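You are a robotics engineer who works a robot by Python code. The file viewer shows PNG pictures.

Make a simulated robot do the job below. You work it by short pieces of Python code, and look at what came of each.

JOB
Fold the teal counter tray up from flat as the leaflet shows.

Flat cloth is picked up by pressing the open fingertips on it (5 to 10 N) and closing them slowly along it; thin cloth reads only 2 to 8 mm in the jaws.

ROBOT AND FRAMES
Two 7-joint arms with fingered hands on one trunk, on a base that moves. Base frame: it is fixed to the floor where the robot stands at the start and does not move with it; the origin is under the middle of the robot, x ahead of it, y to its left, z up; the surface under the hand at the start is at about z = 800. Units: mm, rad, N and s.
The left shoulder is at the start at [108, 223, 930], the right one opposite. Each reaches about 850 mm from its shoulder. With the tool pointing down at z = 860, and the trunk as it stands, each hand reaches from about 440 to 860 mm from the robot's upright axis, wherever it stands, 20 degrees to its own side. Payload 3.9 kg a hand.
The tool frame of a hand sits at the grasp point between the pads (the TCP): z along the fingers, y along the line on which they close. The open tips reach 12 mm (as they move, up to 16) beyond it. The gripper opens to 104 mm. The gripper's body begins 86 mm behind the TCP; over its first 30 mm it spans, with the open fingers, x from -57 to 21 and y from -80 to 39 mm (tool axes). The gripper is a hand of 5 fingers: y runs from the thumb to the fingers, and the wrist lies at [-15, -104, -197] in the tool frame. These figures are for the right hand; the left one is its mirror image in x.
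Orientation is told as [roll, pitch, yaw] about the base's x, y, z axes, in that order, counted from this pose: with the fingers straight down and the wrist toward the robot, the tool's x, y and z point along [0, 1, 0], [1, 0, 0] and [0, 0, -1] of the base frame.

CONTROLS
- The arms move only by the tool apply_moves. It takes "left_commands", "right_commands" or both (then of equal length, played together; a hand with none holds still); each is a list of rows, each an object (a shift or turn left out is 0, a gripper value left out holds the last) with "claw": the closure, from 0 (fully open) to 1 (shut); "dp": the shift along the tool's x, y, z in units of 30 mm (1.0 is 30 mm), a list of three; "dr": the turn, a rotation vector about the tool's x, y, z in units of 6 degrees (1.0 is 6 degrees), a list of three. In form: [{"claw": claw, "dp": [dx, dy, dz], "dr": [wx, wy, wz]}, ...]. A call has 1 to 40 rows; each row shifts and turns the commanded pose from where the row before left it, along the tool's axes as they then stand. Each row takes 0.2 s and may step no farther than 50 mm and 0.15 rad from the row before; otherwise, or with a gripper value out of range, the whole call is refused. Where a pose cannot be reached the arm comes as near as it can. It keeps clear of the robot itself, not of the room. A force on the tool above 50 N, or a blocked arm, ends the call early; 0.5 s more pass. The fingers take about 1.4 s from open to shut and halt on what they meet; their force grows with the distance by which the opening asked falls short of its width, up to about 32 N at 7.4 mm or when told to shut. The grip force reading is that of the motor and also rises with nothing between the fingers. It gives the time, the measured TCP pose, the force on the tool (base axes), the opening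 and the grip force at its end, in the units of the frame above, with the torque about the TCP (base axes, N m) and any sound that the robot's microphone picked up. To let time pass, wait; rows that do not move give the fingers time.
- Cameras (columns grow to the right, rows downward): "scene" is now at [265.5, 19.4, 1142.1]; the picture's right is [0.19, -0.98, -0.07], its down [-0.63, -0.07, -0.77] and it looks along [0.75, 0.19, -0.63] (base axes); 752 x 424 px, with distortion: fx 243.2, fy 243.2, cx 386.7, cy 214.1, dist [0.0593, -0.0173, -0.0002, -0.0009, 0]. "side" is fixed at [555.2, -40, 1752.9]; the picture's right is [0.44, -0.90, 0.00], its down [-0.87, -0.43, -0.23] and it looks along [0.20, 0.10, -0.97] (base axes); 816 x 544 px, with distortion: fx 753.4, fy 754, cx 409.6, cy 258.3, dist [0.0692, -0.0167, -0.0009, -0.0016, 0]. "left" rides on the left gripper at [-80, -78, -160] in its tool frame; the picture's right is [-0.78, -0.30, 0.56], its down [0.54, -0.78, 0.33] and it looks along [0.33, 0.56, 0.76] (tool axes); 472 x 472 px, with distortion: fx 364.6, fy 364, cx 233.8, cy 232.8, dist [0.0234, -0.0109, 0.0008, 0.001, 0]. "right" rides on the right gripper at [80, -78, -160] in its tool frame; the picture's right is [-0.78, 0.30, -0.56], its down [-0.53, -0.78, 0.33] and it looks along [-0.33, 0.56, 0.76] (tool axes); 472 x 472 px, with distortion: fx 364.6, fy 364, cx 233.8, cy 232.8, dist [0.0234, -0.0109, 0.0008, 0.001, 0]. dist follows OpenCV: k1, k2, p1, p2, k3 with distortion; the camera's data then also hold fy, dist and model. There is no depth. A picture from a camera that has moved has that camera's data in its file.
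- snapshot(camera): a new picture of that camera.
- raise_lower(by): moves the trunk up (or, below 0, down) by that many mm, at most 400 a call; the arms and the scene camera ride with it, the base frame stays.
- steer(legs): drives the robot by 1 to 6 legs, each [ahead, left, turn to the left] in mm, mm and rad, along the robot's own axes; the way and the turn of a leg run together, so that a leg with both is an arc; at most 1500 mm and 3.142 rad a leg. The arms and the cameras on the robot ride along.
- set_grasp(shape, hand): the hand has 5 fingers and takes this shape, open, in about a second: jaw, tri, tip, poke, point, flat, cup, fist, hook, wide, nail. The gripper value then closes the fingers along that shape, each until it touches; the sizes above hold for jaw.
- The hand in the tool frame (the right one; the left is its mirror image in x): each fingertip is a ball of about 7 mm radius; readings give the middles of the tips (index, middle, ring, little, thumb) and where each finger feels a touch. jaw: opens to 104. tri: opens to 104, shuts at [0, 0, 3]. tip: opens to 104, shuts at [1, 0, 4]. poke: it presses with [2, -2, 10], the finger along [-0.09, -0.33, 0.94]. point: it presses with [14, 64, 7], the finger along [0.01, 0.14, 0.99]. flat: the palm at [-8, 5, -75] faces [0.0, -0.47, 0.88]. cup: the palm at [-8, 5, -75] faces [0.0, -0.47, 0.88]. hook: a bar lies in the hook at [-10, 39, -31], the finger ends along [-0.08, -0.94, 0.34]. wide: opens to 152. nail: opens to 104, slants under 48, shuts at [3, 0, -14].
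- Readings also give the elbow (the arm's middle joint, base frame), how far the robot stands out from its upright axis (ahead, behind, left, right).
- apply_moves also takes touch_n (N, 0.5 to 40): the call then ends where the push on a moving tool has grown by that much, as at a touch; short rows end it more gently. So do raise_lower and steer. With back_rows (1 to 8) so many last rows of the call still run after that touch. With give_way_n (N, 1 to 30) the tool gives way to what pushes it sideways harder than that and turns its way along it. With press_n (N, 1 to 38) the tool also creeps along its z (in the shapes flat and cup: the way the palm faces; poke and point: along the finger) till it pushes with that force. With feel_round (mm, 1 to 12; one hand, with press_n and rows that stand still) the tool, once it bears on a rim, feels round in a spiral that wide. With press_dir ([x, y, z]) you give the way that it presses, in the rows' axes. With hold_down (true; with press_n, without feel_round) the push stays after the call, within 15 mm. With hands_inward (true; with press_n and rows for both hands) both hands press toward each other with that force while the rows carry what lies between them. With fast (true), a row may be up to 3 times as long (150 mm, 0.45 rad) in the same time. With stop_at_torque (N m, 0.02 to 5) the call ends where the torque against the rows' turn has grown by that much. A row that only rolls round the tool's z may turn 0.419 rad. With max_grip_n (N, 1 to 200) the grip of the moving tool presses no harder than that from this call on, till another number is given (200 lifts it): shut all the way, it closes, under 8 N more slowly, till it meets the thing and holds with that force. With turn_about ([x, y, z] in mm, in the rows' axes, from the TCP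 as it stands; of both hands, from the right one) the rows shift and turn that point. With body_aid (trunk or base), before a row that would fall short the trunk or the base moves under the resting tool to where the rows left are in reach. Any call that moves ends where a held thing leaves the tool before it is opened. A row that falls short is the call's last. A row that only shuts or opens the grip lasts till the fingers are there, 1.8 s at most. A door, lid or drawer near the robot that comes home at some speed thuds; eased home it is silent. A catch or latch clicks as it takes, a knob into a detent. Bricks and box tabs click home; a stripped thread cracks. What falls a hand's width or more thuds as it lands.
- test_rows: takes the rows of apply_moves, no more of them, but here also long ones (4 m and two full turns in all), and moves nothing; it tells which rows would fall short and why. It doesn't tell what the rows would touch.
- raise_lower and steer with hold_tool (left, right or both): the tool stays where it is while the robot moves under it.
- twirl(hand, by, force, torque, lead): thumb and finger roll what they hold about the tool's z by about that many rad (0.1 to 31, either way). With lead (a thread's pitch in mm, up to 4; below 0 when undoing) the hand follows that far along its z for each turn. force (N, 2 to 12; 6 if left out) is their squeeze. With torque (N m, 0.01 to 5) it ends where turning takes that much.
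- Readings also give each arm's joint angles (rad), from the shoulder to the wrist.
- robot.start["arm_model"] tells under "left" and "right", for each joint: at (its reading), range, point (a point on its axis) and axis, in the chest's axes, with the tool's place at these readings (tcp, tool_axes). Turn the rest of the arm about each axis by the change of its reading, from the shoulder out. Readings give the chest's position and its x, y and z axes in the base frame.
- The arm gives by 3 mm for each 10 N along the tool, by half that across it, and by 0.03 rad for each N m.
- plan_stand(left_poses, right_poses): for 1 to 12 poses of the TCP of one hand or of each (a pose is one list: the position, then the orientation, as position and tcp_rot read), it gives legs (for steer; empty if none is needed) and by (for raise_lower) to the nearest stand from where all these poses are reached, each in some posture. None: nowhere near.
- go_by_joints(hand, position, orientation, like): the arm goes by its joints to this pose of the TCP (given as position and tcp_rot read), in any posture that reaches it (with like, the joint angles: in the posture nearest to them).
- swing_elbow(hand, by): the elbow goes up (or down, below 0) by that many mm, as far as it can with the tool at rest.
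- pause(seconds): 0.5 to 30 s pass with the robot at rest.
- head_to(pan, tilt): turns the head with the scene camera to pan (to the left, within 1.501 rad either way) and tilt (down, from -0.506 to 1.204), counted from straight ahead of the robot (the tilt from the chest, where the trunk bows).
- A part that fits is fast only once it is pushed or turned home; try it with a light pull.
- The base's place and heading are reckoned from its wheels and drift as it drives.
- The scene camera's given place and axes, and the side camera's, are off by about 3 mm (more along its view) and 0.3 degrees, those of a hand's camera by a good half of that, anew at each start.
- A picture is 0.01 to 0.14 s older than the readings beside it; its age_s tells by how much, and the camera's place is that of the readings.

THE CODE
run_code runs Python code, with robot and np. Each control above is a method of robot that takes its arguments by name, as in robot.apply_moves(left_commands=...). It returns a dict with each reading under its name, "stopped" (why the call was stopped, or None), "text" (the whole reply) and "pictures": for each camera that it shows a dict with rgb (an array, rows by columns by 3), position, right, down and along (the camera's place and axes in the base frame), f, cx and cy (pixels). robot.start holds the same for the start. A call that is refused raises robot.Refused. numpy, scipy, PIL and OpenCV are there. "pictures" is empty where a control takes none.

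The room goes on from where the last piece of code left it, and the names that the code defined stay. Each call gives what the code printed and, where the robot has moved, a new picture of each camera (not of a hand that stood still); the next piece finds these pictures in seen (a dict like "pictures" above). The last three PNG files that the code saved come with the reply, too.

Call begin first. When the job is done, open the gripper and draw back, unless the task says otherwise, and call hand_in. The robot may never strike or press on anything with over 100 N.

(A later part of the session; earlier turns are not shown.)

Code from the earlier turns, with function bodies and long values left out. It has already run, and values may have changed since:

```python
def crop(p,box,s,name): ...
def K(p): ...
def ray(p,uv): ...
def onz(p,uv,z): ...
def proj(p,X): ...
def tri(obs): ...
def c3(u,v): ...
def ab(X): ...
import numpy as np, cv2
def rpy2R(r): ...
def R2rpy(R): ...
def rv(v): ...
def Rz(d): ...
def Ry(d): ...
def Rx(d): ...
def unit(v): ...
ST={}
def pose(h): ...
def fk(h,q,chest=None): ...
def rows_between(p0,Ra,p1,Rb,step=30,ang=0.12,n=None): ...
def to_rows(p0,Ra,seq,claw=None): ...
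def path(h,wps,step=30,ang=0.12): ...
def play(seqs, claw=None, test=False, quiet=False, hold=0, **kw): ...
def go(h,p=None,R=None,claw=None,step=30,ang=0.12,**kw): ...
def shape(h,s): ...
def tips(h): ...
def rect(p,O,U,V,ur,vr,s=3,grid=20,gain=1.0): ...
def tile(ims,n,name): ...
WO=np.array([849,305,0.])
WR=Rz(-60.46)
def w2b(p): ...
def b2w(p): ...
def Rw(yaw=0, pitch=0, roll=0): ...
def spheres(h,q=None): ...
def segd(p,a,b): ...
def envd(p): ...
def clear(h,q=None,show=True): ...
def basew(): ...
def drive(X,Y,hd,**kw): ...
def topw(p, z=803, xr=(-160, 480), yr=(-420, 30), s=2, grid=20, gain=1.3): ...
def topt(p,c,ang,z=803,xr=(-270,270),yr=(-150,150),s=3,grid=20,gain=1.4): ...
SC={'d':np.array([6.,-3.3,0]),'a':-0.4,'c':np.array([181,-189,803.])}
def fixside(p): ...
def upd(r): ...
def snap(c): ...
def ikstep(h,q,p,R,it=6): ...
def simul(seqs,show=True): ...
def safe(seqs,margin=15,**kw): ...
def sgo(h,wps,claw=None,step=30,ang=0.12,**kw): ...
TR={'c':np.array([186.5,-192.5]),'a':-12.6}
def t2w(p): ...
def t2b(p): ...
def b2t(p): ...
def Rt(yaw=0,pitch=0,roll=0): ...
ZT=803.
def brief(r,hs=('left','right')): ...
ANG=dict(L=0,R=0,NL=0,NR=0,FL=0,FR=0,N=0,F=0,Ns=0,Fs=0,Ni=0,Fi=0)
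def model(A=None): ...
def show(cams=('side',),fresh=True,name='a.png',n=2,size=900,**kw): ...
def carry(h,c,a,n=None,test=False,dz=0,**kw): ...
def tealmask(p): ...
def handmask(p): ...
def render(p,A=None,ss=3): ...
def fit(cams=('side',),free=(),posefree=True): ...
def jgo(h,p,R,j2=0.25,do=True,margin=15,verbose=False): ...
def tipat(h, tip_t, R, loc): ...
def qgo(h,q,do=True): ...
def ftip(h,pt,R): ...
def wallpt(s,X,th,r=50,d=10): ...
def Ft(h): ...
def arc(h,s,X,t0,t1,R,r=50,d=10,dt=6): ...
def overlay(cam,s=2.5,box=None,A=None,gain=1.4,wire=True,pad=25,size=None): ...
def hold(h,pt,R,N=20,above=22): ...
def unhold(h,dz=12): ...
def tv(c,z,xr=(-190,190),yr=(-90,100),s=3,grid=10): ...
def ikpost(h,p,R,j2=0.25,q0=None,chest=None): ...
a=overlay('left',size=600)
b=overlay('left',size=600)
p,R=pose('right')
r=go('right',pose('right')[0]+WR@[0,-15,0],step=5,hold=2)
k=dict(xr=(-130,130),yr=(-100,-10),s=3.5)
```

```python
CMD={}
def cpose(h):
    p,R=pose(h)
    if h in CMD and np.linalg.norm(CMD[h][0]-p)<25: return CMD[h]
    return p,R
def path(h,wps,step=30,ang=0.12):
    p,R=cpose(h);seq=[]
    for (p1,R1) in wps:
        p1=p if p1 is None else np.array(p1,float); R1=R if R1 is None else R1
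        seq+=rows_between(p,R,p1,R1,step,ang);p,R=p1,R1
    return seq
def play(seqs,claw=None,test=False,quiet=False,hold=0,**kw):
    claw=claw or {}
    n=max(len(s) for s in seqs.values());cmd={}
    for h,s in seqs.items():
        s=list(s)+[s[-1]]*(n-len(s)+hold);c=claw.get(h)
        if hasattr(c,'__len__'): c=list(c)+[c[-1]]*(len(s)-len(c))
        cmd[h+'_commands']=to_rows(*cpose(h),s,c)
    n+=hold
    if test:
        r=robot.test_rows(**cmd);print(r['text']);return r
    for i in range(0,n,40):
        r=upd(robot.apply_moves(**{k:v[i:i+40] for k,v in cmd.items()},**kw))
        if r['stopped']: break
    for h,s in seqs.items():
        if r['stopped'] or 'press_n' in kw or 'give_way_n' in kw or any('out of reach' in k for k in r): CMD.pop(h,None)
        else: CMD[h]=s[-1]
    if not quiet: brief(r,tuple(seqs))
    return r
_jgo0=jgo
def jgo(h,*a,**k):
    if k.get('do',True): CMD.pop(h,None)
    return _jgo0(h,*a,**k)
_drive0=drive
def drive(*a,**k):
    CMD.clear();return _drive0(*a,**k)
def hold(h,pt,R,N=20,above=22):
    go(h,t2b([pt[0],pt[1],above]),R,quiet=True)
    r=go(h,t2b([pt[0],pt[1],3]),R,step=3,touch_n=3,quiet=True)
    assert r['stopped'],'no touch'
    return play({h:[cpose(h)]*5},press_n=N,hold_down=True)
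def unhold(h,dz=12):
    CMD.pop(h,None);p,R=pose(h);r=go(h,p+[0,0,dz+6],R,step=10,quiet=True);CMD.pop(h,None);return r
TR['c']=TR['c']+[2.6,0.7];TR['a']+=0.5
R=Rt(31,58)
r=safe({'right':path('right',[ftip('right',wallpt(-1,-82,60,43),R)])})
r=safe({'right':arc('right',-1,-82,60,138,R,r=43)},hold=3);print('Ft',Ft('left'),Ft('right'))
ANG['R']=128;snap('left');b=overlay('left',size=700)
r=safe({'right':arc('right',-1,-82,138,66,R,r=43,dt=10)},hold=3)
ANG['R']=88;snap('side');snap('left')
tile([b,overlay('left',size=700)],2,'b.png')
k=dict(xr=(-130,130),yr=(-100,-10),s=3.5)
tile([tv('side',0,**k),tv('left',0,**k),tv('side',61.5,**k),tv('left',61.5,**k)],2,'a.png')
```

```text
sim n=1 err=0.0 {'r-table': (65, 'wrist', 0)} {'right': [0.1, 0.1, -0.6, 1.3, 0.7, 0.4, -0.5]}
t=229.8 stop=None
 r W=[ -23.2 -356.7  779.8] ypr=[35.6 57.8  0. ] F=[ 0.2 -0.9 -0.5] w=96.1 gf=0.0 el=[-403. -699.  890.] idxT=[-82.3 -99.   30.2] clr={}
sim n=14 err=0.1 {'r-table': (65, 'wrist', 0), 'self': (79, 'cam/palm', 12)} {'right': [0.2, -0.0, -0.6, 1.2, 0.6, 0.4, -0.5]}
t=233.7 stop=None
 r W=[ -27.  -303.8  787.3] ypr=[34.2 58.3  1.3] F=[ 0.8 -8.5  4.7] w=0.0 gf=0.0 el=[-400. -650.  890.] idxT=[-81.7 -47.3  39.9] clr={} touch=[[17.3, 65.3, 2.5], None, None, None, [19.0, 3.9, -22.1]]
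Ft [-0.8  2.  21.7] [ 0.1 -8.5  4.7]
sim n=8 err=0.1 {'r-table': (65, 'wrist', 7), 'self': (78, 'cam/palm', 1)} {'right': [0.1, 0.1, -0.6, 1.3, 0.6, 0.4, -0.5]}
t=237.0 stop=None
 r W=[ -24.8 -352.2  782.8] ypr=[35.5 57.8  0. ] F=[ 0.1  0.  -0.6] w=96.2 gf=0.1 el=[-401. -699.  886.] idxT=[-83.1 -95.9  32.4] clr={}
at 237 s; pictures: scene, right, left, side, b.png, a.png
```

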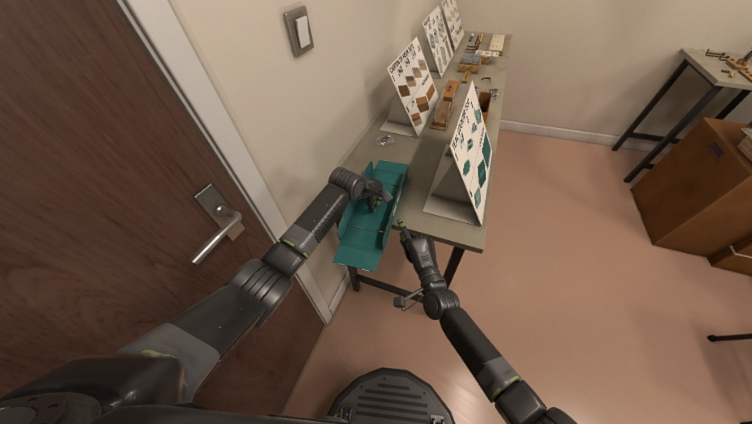

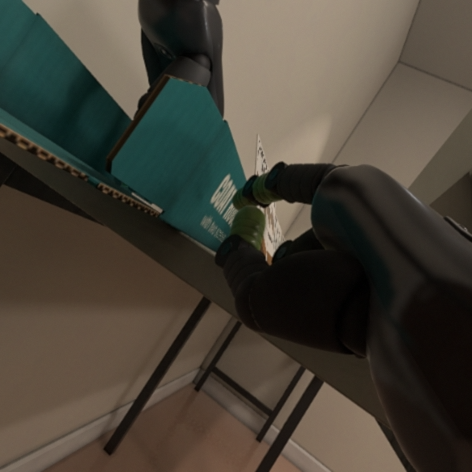

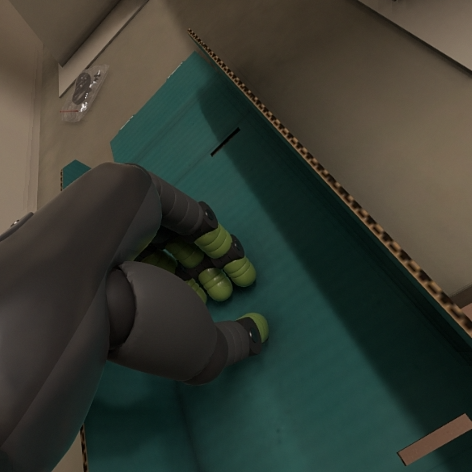

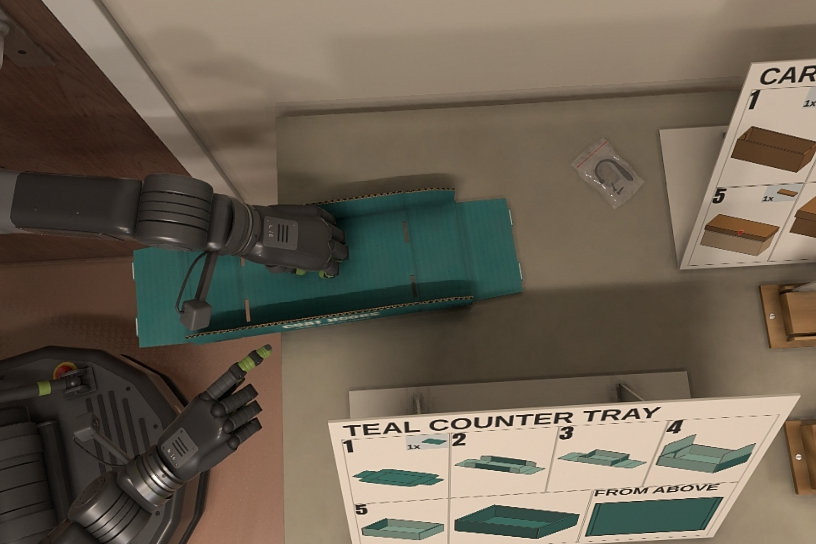

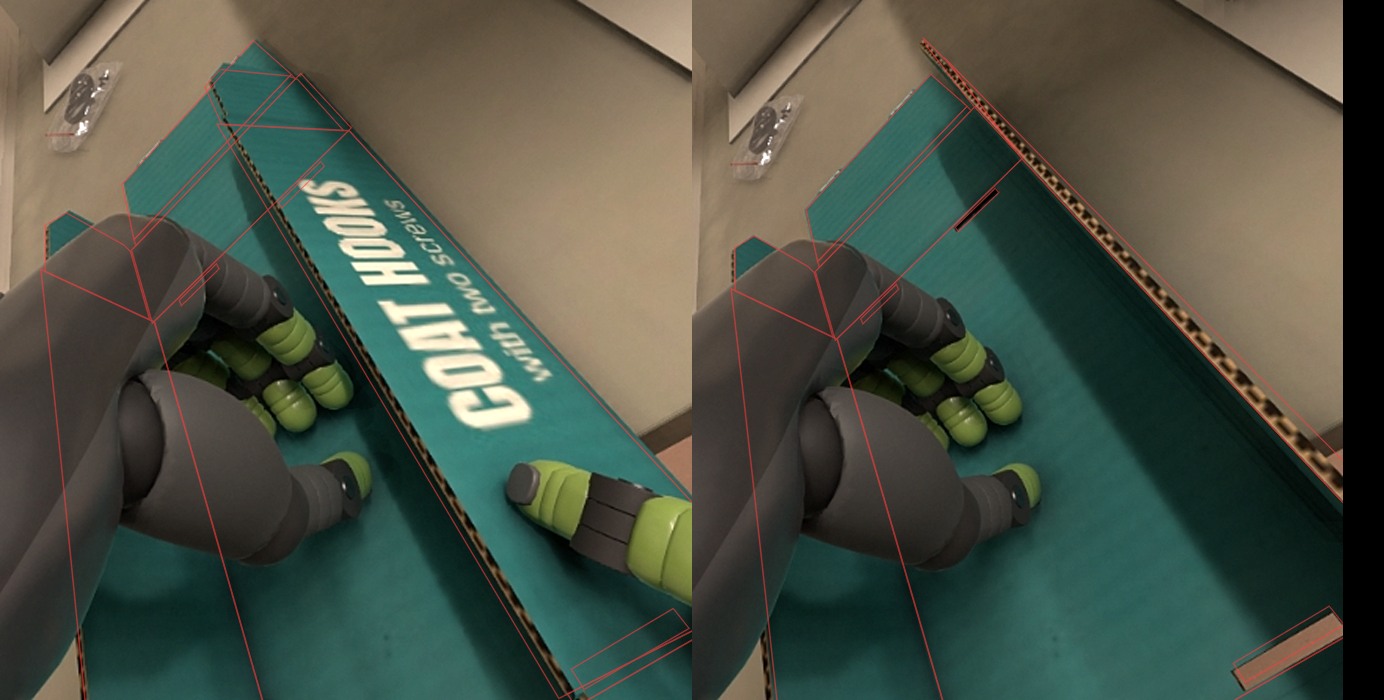

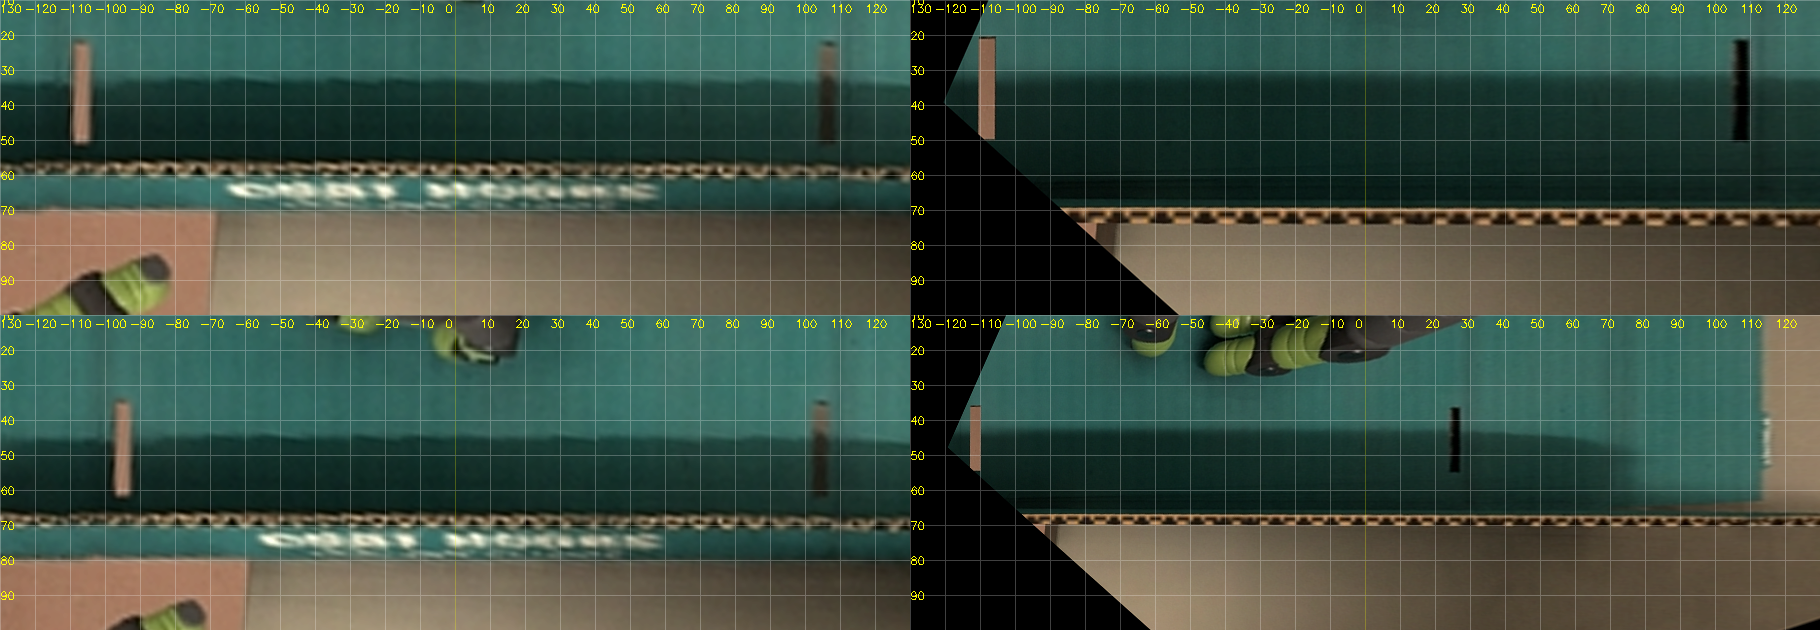

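```python
lib8=r'''
MCP={'i':(8,32,-78),'m':(-11,36,-80),'r':(-29,33,-82),'l':(-46,28,-85),'t':(5,-27,-95)}
CUR={'m':[(-11,31,-33),(-10,4,-32),(-10,-7,-48)],'r':[(-27,28,-36),(-25,2,-38),(-25,-9,-55)],'l':[(-42,22,-45),(-39,2,-46),(-38,-10,-60)]}
JO={'i':[(7,46,-34),(6,55,-10),(5.6,58,3.4)],'m':[(-11,60,-42),(-11,63,-14),(-11,59,3.4)],'r':[(-28,58,-44),(-28,62,-16),(-28,59,0)],'l':[(-45,52,-55),(-44,58,-33),(-43.6,57,-19)],'t':[(2,-43,-53),(1,-53,-17),(0,-59,2)]}
JC={'i':[(7,18,-33),(6,9,-9),(6,5,4.5)],'m':[(-11,33,-33),(-11,17,-9),(-11,5,4.5)],'r':[(-28,32,-36),(-28,17,-12),(-27,6,0)],'l':[(-45,30,-46),(-44,20,-24),(-43,10,-12)],'t':[(2,-27,-52),(1,-16,-15),(0,-7.5,3.7)]}
HS={'point':dict(CUR,i=[(11,56,-40),(13,64,-14),(13.6,64,-1)],t=[(18,-7,-55),(19,18,-30),(18.7,33,-26)]),
    'poke':dict(CUR,i=[(5,17,-33),(3,8,-9),(2.3,2.7,4.4)],t=[(10,-35,-52),(12,-7,-27),(12,2,-39)]),
    'nail':dict(CUR,i=[(3,58,-42),(1,46,-20),(.8,28,-14)],t=[(2,-42,-57),(1,-45,-22),(1.3,-29,-15)]),
    'tip':dict(CUR,i=[(3,50,-36),(0,56,-12),(-.6,57.5,1.6)],t=[(6,-40,-53),(7,-49,-17),(7.7,-55,3.6)])}
def handsph(h,shp,claw=0):
    F=HS[shp] if shp!='jaw' else {k:np.array(JO[k])*(1-claw)+np.array(JC[k])*claw for k in JO}
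    out=[];mx=np.array([-1,1,1.]) if h=='left' else np.ones(3)
    for k,v in F.items():
        pts=[np.array(MCP[k],float)]+[np.array(x,float) for x in v];rr=[15,12,9,7.5] if k=='t' else [10,9,8,7]
        for j in range(3):
            for s in (.34,.67,1): out.append(((pts[j]+(pts[j+1]-pts[j])*s)*mx,rr[j]+(rr[j+1]-rr[j])*s,k+str(j+1)))
        if k!='t':
            for s in (0,.33,.66): out.append(((pts[0]*(1-s)+np.array([-15+(MCP[k][0]+15)*.6,-45,-115])*s)*mx,12+10*s,'palm'))
    out.append((np.array([80,-83,-168.])*mx,30,'cam'))
    return out
def polyd(P,V):
    n=unit(np.cross(V[1]-V[0],V[-1]-V[0]));d=(P-V[0])@n;ins=np.ones(len(P),bool);de=np.full(len(P),1e9)
    for a,b in zip(V,np.roll(V,-1,0)):
        e=b-a;ins&=(np.cross(e,P-a)@n>=0);s=np.clip((P-a)@e/(e@e),0,1);de=np.minimum(de,np.linalg.norm(P-a-s[:,None]*e,axis=1))
    return np.where(ins,abs(d),de)
def handpts(h,p,R,shp,claw=0):
    S=handsph(h,shp,claw);P=np.array([s[0] for s in S])@R.T+p
    return (((P-WO)@WR)-[TR['c'][0],TR['c'][1],ZT])@Rz(TR['a']),np.array([s[1] for s in S]),[s[2] for s in S]
def hcheck(h,seq,shp,claw=0,angs=None,lim=8,other=None,skip=()):
    best={}
    for i,(p,R) in enumerate(seq):
        P,r,nm=handpts(h,p,R,shp,claw[i] if hasattr(claw,'__len__') else claw);A=dict(ANG,**(angs[i] if angs else {}))
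        for k,V in model(A).items():
            if k.startswith('slot'): continue
            d=polyd(P,V-[0,0,1.5])-r-1.5
            for j in np.where(d<lim)[0]:
                key=k+':'+nm[j]
                if key not in skip and d[j]<best.get(key,(1e9,))[0]: best[key]=(round(float(d[j]),1),i)
        if other:
            Q,rq,nq=handpts(*other);D=np.linalg.norm(P[:,None]-Q[None],axis=2)-r[:,None]-rq[None];a,b=np.unravel_index(D.argmin(),D.shape)
            if D[a,b]<best.get('other',(1e9,))[0]: best['other']=(round(float(D[a,b]),1),i,nm[a],nq[b])
    print('hcheck',best);return best
def earpt(e,s,phi,r=45,d=8.5,z=30):
    f=np.radians(phi);u=np.array([e*np.cos(f),-s*np.sin(f)]);n=np.array([e*np.sin(f),s*np.cos(f)])
    return list(np.array([e*110.5,s*69])+r*u+d*n)+[z]
'''
open('/workdir/lib8.py','w').write(lib8); exec(lib8)
ANG['R']=90
p,R=cpose('right')
r=sgo('right',[(p+WR@[-50,-90,40],R)])
unhold('left',75)
r=upd(robot.swing_elbow(hand='left',by=-15));brief(r,['left'])
r=jgo('left',w2b([-150,-240,960]),Rw(0,10),verbose=True,j2=0.15)
shape('right','jaw');upd(robot.apply_moves(right_commands=[{'claw':0.85}]))
jgo('right',w2b([-140,-520,930]),Rw(50,10),verbose=True,j2=0.6,do=False)
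snap('side');fit();show(fresh=False)
```

```text
sim n=4 err=0.0 {'r-table': (79, 'wrist', 0)} {'right': [-0.1, 0.3, -0.5, 1.7, 0.8, 0.2, -0.5]}
t=238.5 stop=None
 r W=[ -74.4 -442.4  822.9] ypr=[35.5 57.8  0. ] F=[ 0.3 -0.4  0.7] w=96.2 gf=0.1 el=[-466. -783.  895.] idxT=[-140.  -181.8   72.5] clr={}
t=242.2 stop=None
 l W=[  49.4 -219.1  879.8] ypr=[-3.9  3.  -0.1] F=[-0.6 -0.7  0.6] w=14.6 gf=0.0 el=[-350. -153.  983.] idxT=[-6.1 -4.  73.4] clr={'handle': (25, 'elbow')}
jgo err=0.0 [0.29, 0.15, -0.25, 2.3, 0.17, -1.71, 0.15] {'handle': (25, 'elbow')} el [-476.  -182.6  902.9]
[[ -20.3    2.6   78.6]
 [ -34.7   -4.3   84.5]
 [ -49.8   -9.7   90.9]
 [ -65.8  -13.5   97.7]
 [ -82.5  -15.9  104.8]
 [ -99.9  -17.   112.1]
 [-118.   -16.8  119.6]
 [-136.9  -15.4  127.2]
 [-156.6  -13.1  134.7]
 [-176.9  -10.   142.3]
 [-198.1   -6.2  149.7]
 [-219.9   -1.8  157. ]]
t=244.8 stop=None
 l W=[-151.6 -241.4  959.2] ypr=[-0.  10.2 -0.1] F=[-0.8 -1.3 -0.2] w=14.6 gf=0.1 el=[-468.  -46.  971.] idxT=[-207.5   -8.8  154.7] clr={'wall': (-19, 'elbow'), 'handle': (16, 'fore')}
[0.503, 0.59, -0.599, 2.311, 0.384, -1.56, 0.654]
jgo err=0.0 [0.17, 0.6, -0.29, 2.38, 0.68, -1.38, 0.13] {} el [-361.2 -844.7  942.5]
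[[-161.4 -209.5   21.9]
 [-159.3 -201.9   34.6]
 [-159.9 -196.8   46.7]
 [-162.9 -194.5   58. ]
 [-167.9 -195.    68.5]
 [-174.5 -198.6   78.1]
 [-182.4 -205.2   87. ]
 [-191.2 -214.9   95.4]
 [-200.9 -227.6  103.3]
 [-211.1 -243.   111. ]
 [-221.8 -261.1  118.9]
 [-232.9 -281.6  127. ]]
fit 7151 [  66.3 -221.4] 4.5 {}
at 249 s; pictures: scene, right, left, side, a.png
```

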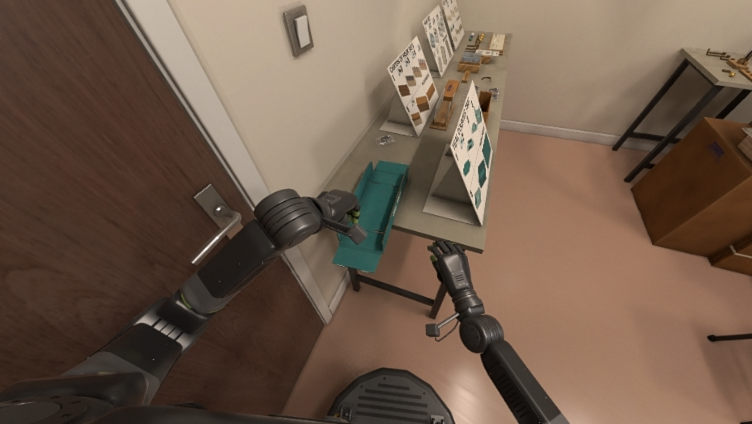

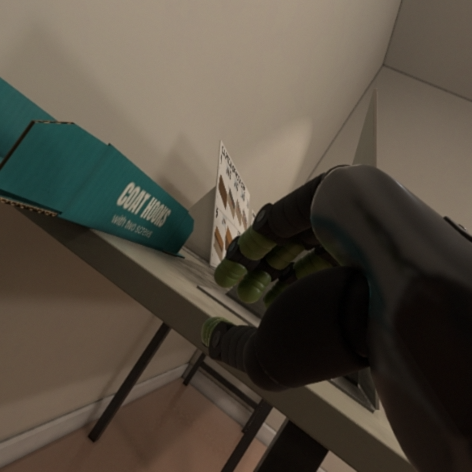

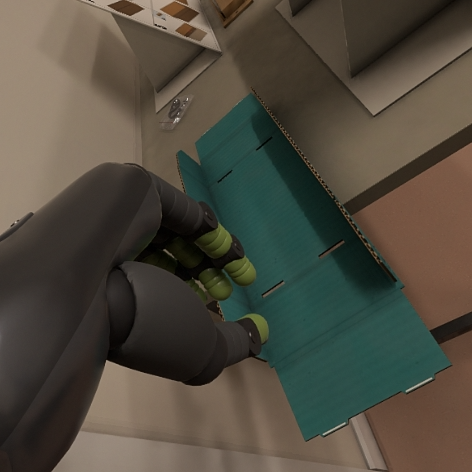

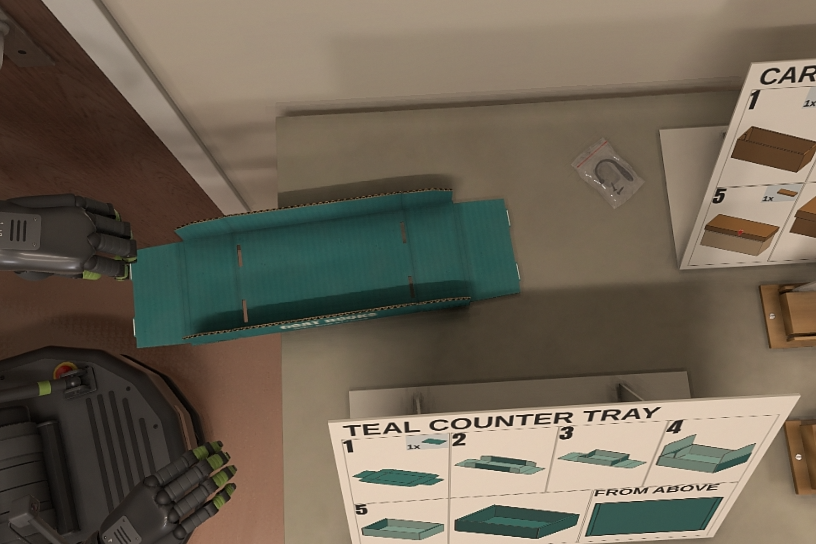

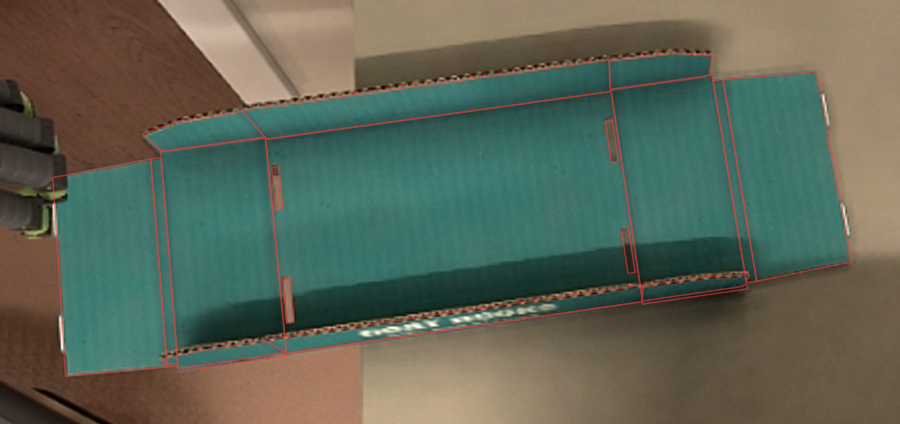

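```python
r=upd(robot.swing_elbow(hand='left',by=-60));brief(r,['left']);print(ST['left_joint angles'])
r=jgo('right',w2b([-140,-520,930]),Rw(50,10),j2=0.7)
r=drive(-490,-520,22);brief(r)
r=upd(robot.head_to(pan=0.05,tilt=0.85))
for c in ('side','left','right'): snap(c)
k=dict(xr=(-260,260),yr=(-100,100),s=2.6,grid=20)
tile([tv('side',0,**k),tv('left',0,**k),tv('right',0,**k)],1,'a.png')
```

```text
t=249.7 stop=None
 l W=[-150.2 -240.4  960.7] ypr=[-0.  10.2 -0.2] F=[-0.5  0.1  0.3] w=14.6 gf=0.1 el=[-476. -142.  916.] idxT=[-203.2   -7.7  156.2] clr={}
[0.33, 0.271, -0.326, 2.309, 0.236, -1.679, 0.286]
jgo err=0.0 [0.22, 0.7, -0.38, 2.38, 0.69, -1.31, 0.22] {} el [-347.2 -867.5  962.8]
t=252.9 stop=None
 r W=[-139.6 -519.6  930.5] ypr=[50.2 10.2  0.1] F=[-0.4  0.   0.3] w=15.0 gf=0.0 el=[-348. -872.  966.] idxT=[-222.7 -265.7  126.4] clr={}
[0.215, 0.717, -0.384, 2.386, 0.695, -1.288, 0.229]
None (array([-486.7, -519.8]), np.float64(21.84264460818251))
t=254.7 stop=None
 l W=[-143.  -235.9  960.5] ypr=[ 8.  10.  -0.1] F=[0.6 0.2 0.1] w=14.6 gf=0.0 el=[-479. -185.  915.] idxT=[-194.9   -1.7  155.9] clr={}
 r W=[ -93.  -511.8  929.7] ypr=[58.2 10.  -0.2] F=[-0.4 -0.8  0.4] w=15.0 gf=0.0 el=[-248. -888.  966.] idxT=[-177.8 -260.9  125.5] clr={}
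at 256 s; pictures: scene, right, left, side, a.png
```

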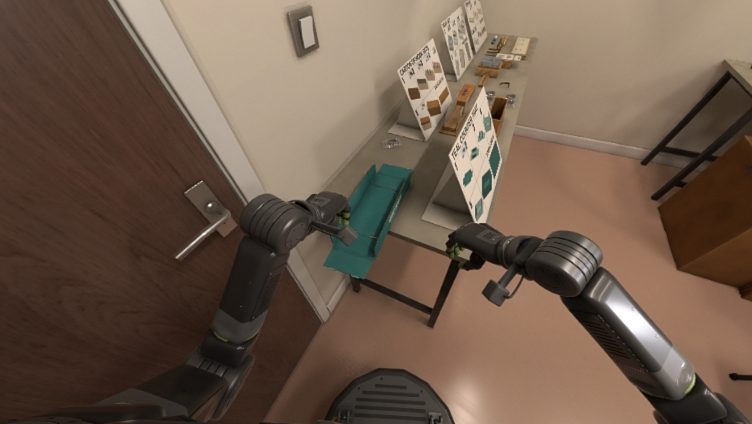

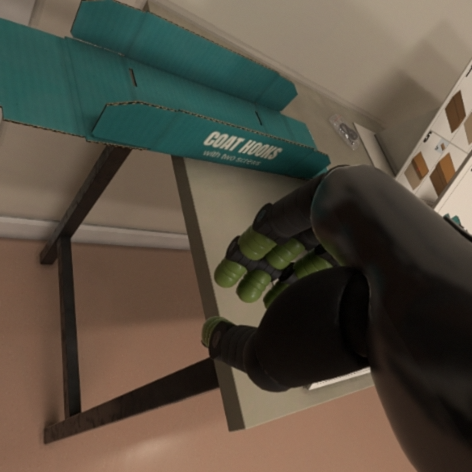

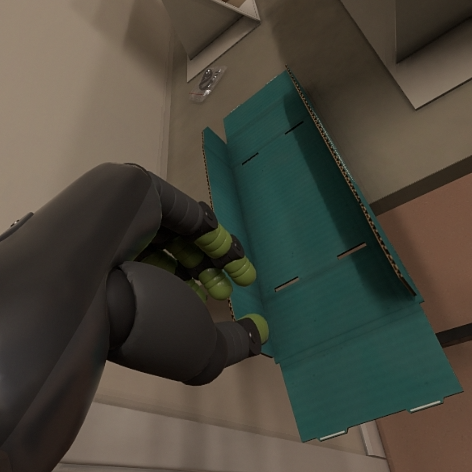

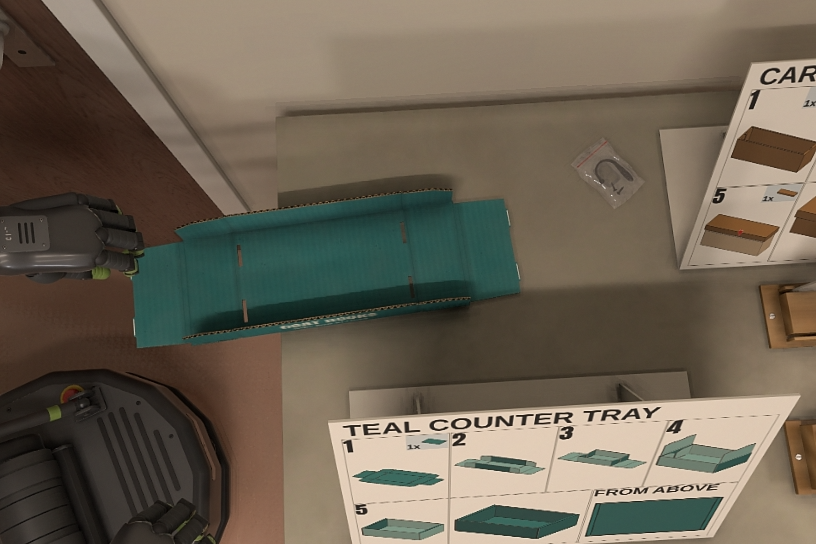

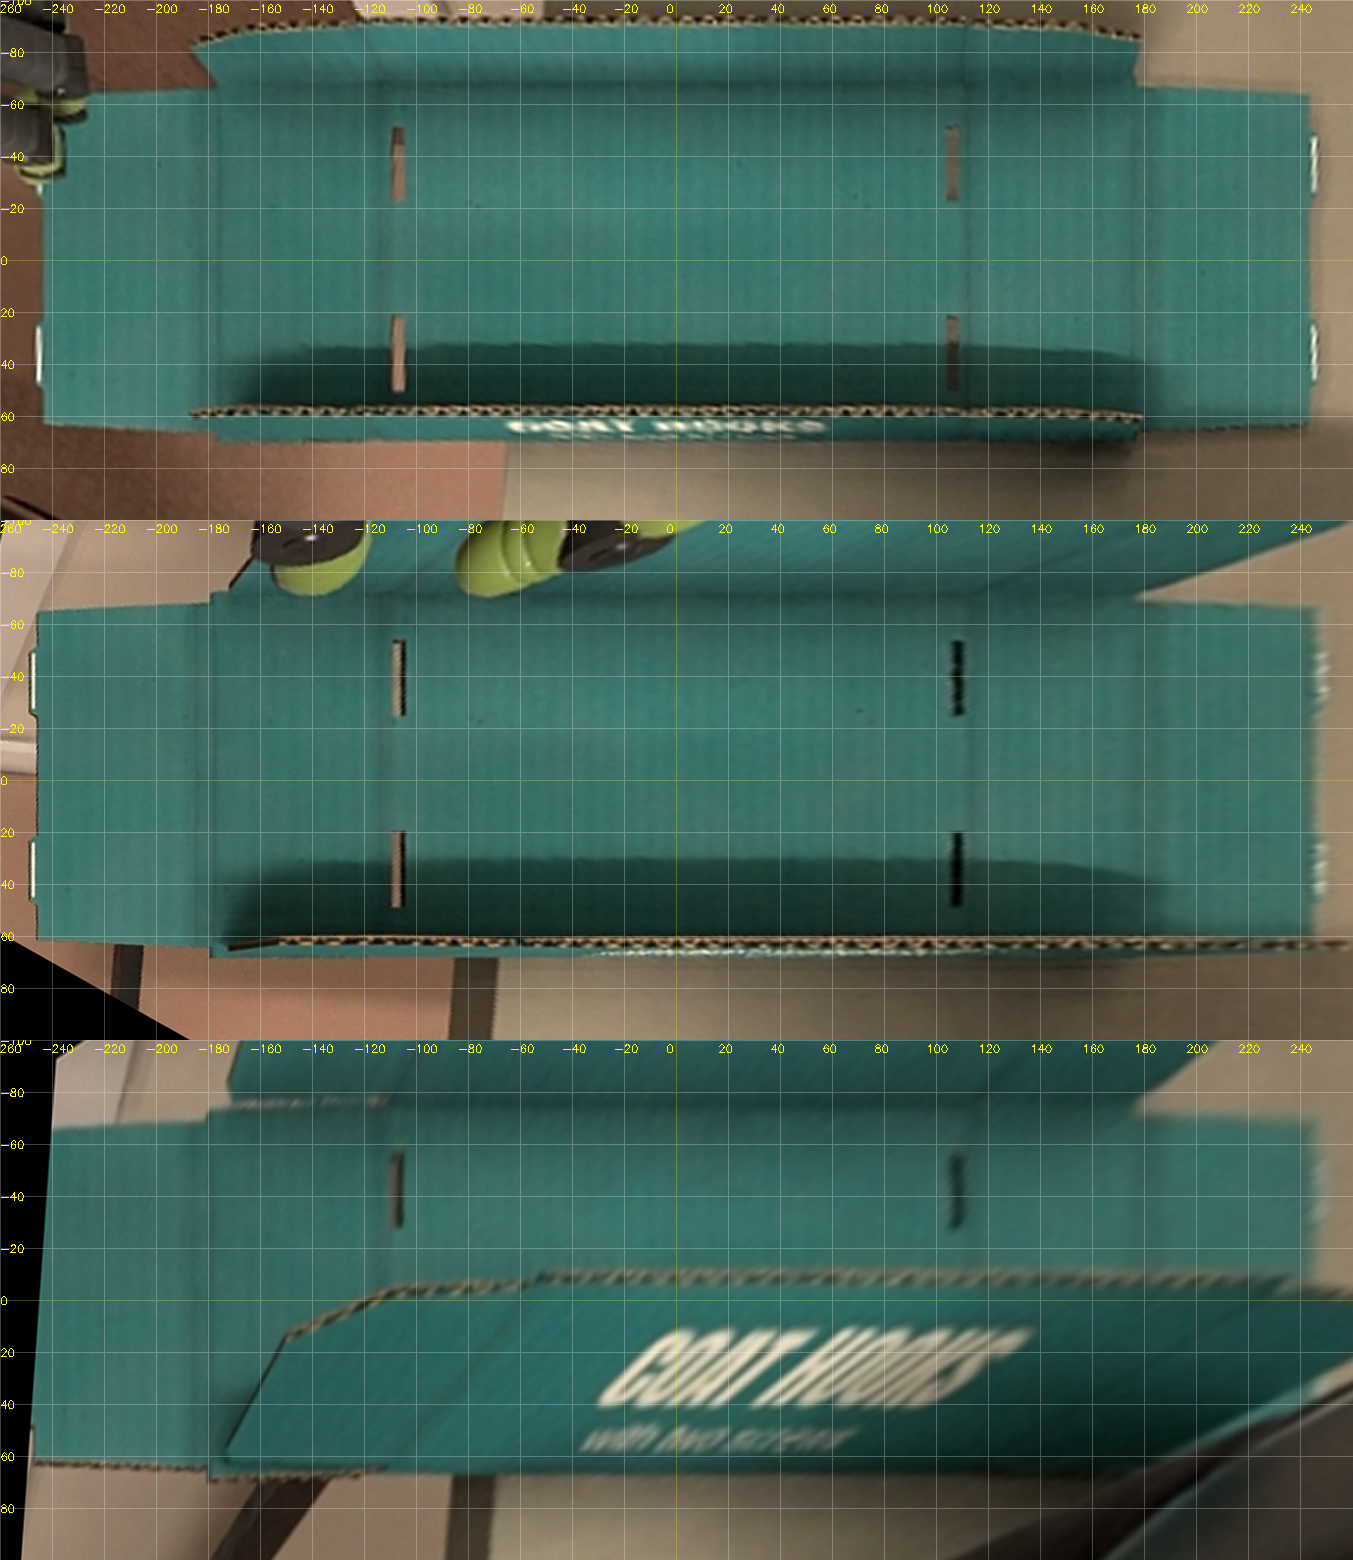

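```python
SC['d']=SC['d']+np.array([0.3,2.5,0]);TR['c']=TR['c']+[0.3,2.5];ZT=803.8
shape('left','point')
r=sgo('left',[(t2b([-225,70,130]),Rt(0,10))]);print(ST['left_joint angles'])
RH=Rt(68,3)
r=sgo('right',[(t2b([-60,-120,120]),RH),(t2b([-18,-10,105]),RH)])
seq=path('right',[(t2b([-18,-10,12]),RH)]);hcheck('right',seq,'jaw',.85);simul({'right':seq})
r=safe({'right':path('right',[(t2b([-18,-10,40]),RH)])})
hold('right',(-18,-10),RH,14)
RL=Rt(0,12)
phis=np.arange(-10,131,10)
seq=[ftip('left',earpt(-1,1,f,z=30),RL) for f in phis]
hcheck('left',seq,'point',angs=[{'NL':max(f,0)} for f in phis],other=('right',*pose('right'),'jaw',.85))
simul({'left':path('left',[ftip('left',earpt(-1,1,-10,z=90),RL),seq[0]])+seq})
```

```text
sim n=3 err=0.0 {'l-handle': (56, 'fore', 2)} {'left': [0.2, 0.4, -0.1, 2.2, 0.5, -1.5, 0.1]}
t=258.5 stop=None
 l W=[-163.5 -167.9  933.8] ypr=[ 4.7 10.   0.1] F=[ 0.2 -0.1  0.1] w=0.0 gf=0.0 el=[-537. -148.  920.] idxT=[-162.9   55.3  140.6] clr={'handle': (57, 'fore')}
[0.204, 0.433, -0.117, 2.25, 0.483, -1.487, 0.134]
sim n=11 err=0.0 {'r-leaf': (22, 'wrist', 7)} {'right': [1.0, -0.0, -0.7, 1.0, 0.8, -1.1, -0.3]}
t=262.0 stop=None
 r W=[  51.  -229.   908.4] ypr=[72.5  2.7  0.2] F=[ 0.5 -0.6 -0.1] w=15.0 gf=0.1 el=[-133. -595. 1049.] idxT=[-16.6   7.4 101.5] clr={'leaf': (35, 'fore')}
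hcheck {'base:i3': (1.3, 3), 'base:m3': (1.4, 3), 'base:r3': (5.7, 3), 'base:t3': (0.3, 3)}
sim n=4 err=0.0 {'r-leaf': (29, 'fore', 0)} {'right': [0.9, -0.1, -0.8, 0.8, 0.8, -0.9, -0.4]}
sim n=3 err=0.0 {'r-leaf': (29, 'fore', 0)} {'right': [1.0, -0.0, -0.8, 0.9, 0.8, -1.0, -0.3]}
t=263.0 stop=None
 r W=[  47.4 -231.3  843.1] ypr=[72.5  2.7  0.2] F=[-0.1 -0.4 -0.1] w=15.0 gf=0.1 el=[-141. -599. 1033.] idxT=[-20.4   5.3  36.2] clr={'leaf': (37, 'fore')}
t=266.5 stop=None
 r W=[  47.4 -228.8  816.1] ypr=[72.4  2.8  0.1] F=[-1.6 -2.8 14.4] w=16.6 gf=0.1 el=[-142. -588. 1036.] idxT=[-20.2   7.8   9.2] clr={'leaf': (43, 'fore')} touch=[None, None, None, None, [3.1, -19.1, 11.5]]
hcheck {'NL:i2': (0.0, 1), 'NL:i3': (0.2, 14), 'other': (57.2, 14, 'i3', 'i2')}
sim n=20 err=0.1 {'l-handle': (24, 'fore', 3), 'self': (69, 'palm/palm', 19)} {'left': [0.2, 0.2, -0.2, 1.8, 0.3, -1.1, 0.0]}
at 267 s; pictures: scene, right, left, side
```

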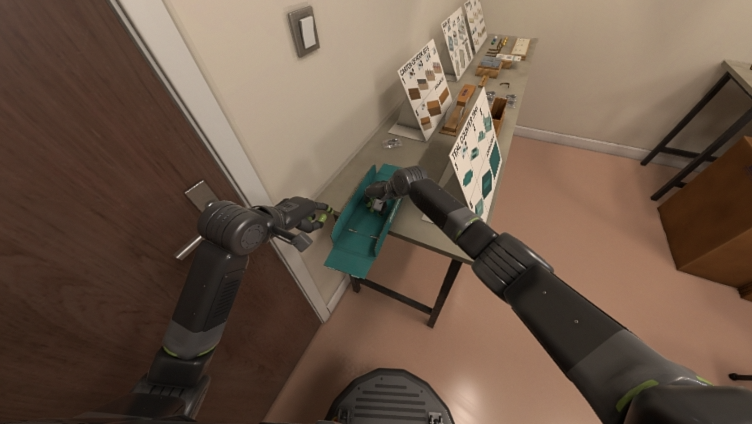

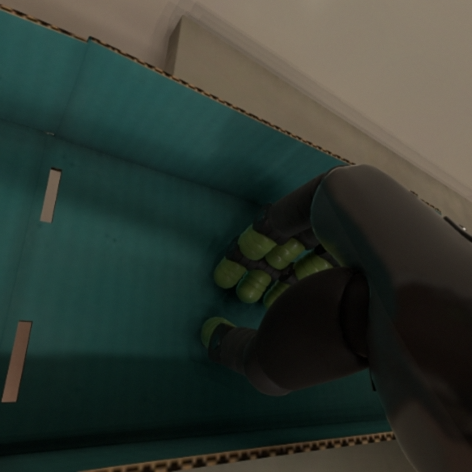

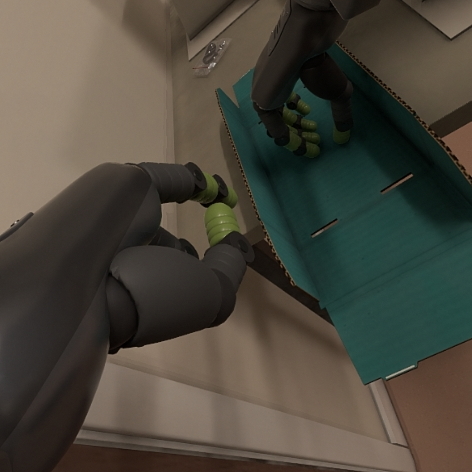

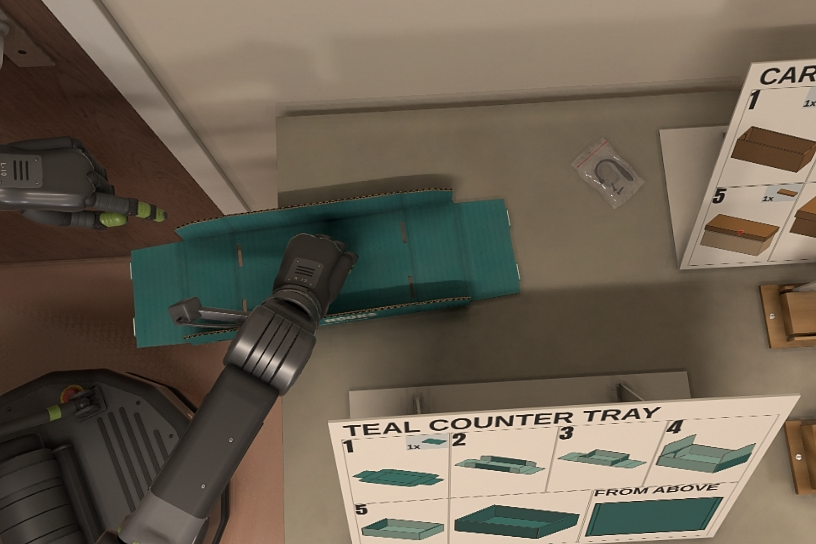

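```python
RL=Rt(6,12)
def earseq(e,s,f0,f1,R,h='left',df=7,**k):
    ph=np.linspace(f0,f1,int(abs(f1-f0)/df)+2)[1:]
    return [ftip(h,earpt(e,s,f,**k),R) for f in ph],ph
seq,ph=earseq(-1,1,-10,128,RL)
hcheck('left',seq,'point',angs=[{'NL':max(f,0)} for f in ph])
r=sgo('left',[ftip('left',earpt(-1,1,-10,z=95),RL),ftip('left',earpt(-1,1,-10),RL)])
r=safe({'left':earseq(-1,1,-10,45,RL)[0]},hold=2);print('Ft',Ft('left'))
ANG['NL']=45;snap('side');snap('right');a=[overlay('side',size=600),overlay('right',size=600)]
r=safe({'left':earseq(-1,1,45,128,RL)[0]},hold=3);print('Ft',Ft('left'))
ANG['NL']=125;snap('side');snap('right');a+=[overlay('side',size=600),overlay('right',size=600)]
r=safe({'left':earseq(-1,1,128,55,RL,df=12)[0]},hold=2)
ANG['NL']=90;snap('side');snap('right');a+=[overlay('side',size=600),overlay('right',size=600)]
tile(a[0::2]+a[1::2],3,'a.png')
```

```text
hcheck {'NL:i2': (-0.1, 1), 'NL:i3': (0.1, 1), 'NL:t3': (7.7, 0)}
sim n=5 err=0.0 {'l-handle': (43, 'wrist', 1)} {'left': [-0.0, 0.4, -0.1, 2.0, 0.3, -1.1, 0.1]}
t=268.8 stop=None
 l W=[-157.1 -142.2  820.7] ypr=[10.5 11.9  0.1] F=[-0.5 -0.1 -0.5] w=0.0 gf=0.1 el=[-587. -193.  905.] idxT=[-153.9   86.8   29.6] clr={'handle': (49, 'fore')}
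sim n=8 err=0.1 {'l-handle': (54, 'fore', 0)} {'left': [-0.0, 0.3, -0.2, 2.0, 0.2, -1.1, 0.1]}
t=271.8 stop=None
 l W=[-149.8 -186.7  817.8] ypr=[10.6 12.   0. ] F=[-1.   0.1  0.1] w=0.0 gf=0.0 el=[-579. -219.  896.] idxT=[-150.1   41.9   26.9] clr={} touch=[[-18.9, 69.0, 4.4], None, None, None, None]
Ft [-1.   0.2  0.1]
sim n=12 err=0.1 {'self': (70, 'palm/palm', 11)} {'left': [0.2, 0.2, -0.3, 1.9, 0.1, -1.1, 0.1]}
t=275.4 stop=None
 l W=[ -89.5 -196.3  818.5] ypr=[10.4 11.7  0.2] F=[-0.6 -0.6 -0.6] w=96.0 gf=0.0 el=[-520. -214.  898.] idxT=[-90.6  26.8  27.9] clr={} touch=[[-10.1, 70.0, 4.3], None, None, None, None]
Ft [-0.6 -0.6 -0.6]
sim n=7 err=0.2 {'self': (71, 'palm/cam', 0)} {'left': [0.0, 0.3, -0.2, 2.0, 0.2, -1.1, 0.2]}
t=277.6 stop=None
 l W=[-142.5 -189.9  818.6] ypr=[10.4 12.   0.2] F=[ 0.8 -0.9 -0.3] w=0.1 gf=0.0 el=[-575. -211.  899.] idxT=[-144.5   38.2   27.2] clr={}
at 278 s; pictures: scene, left, side, a.png
```

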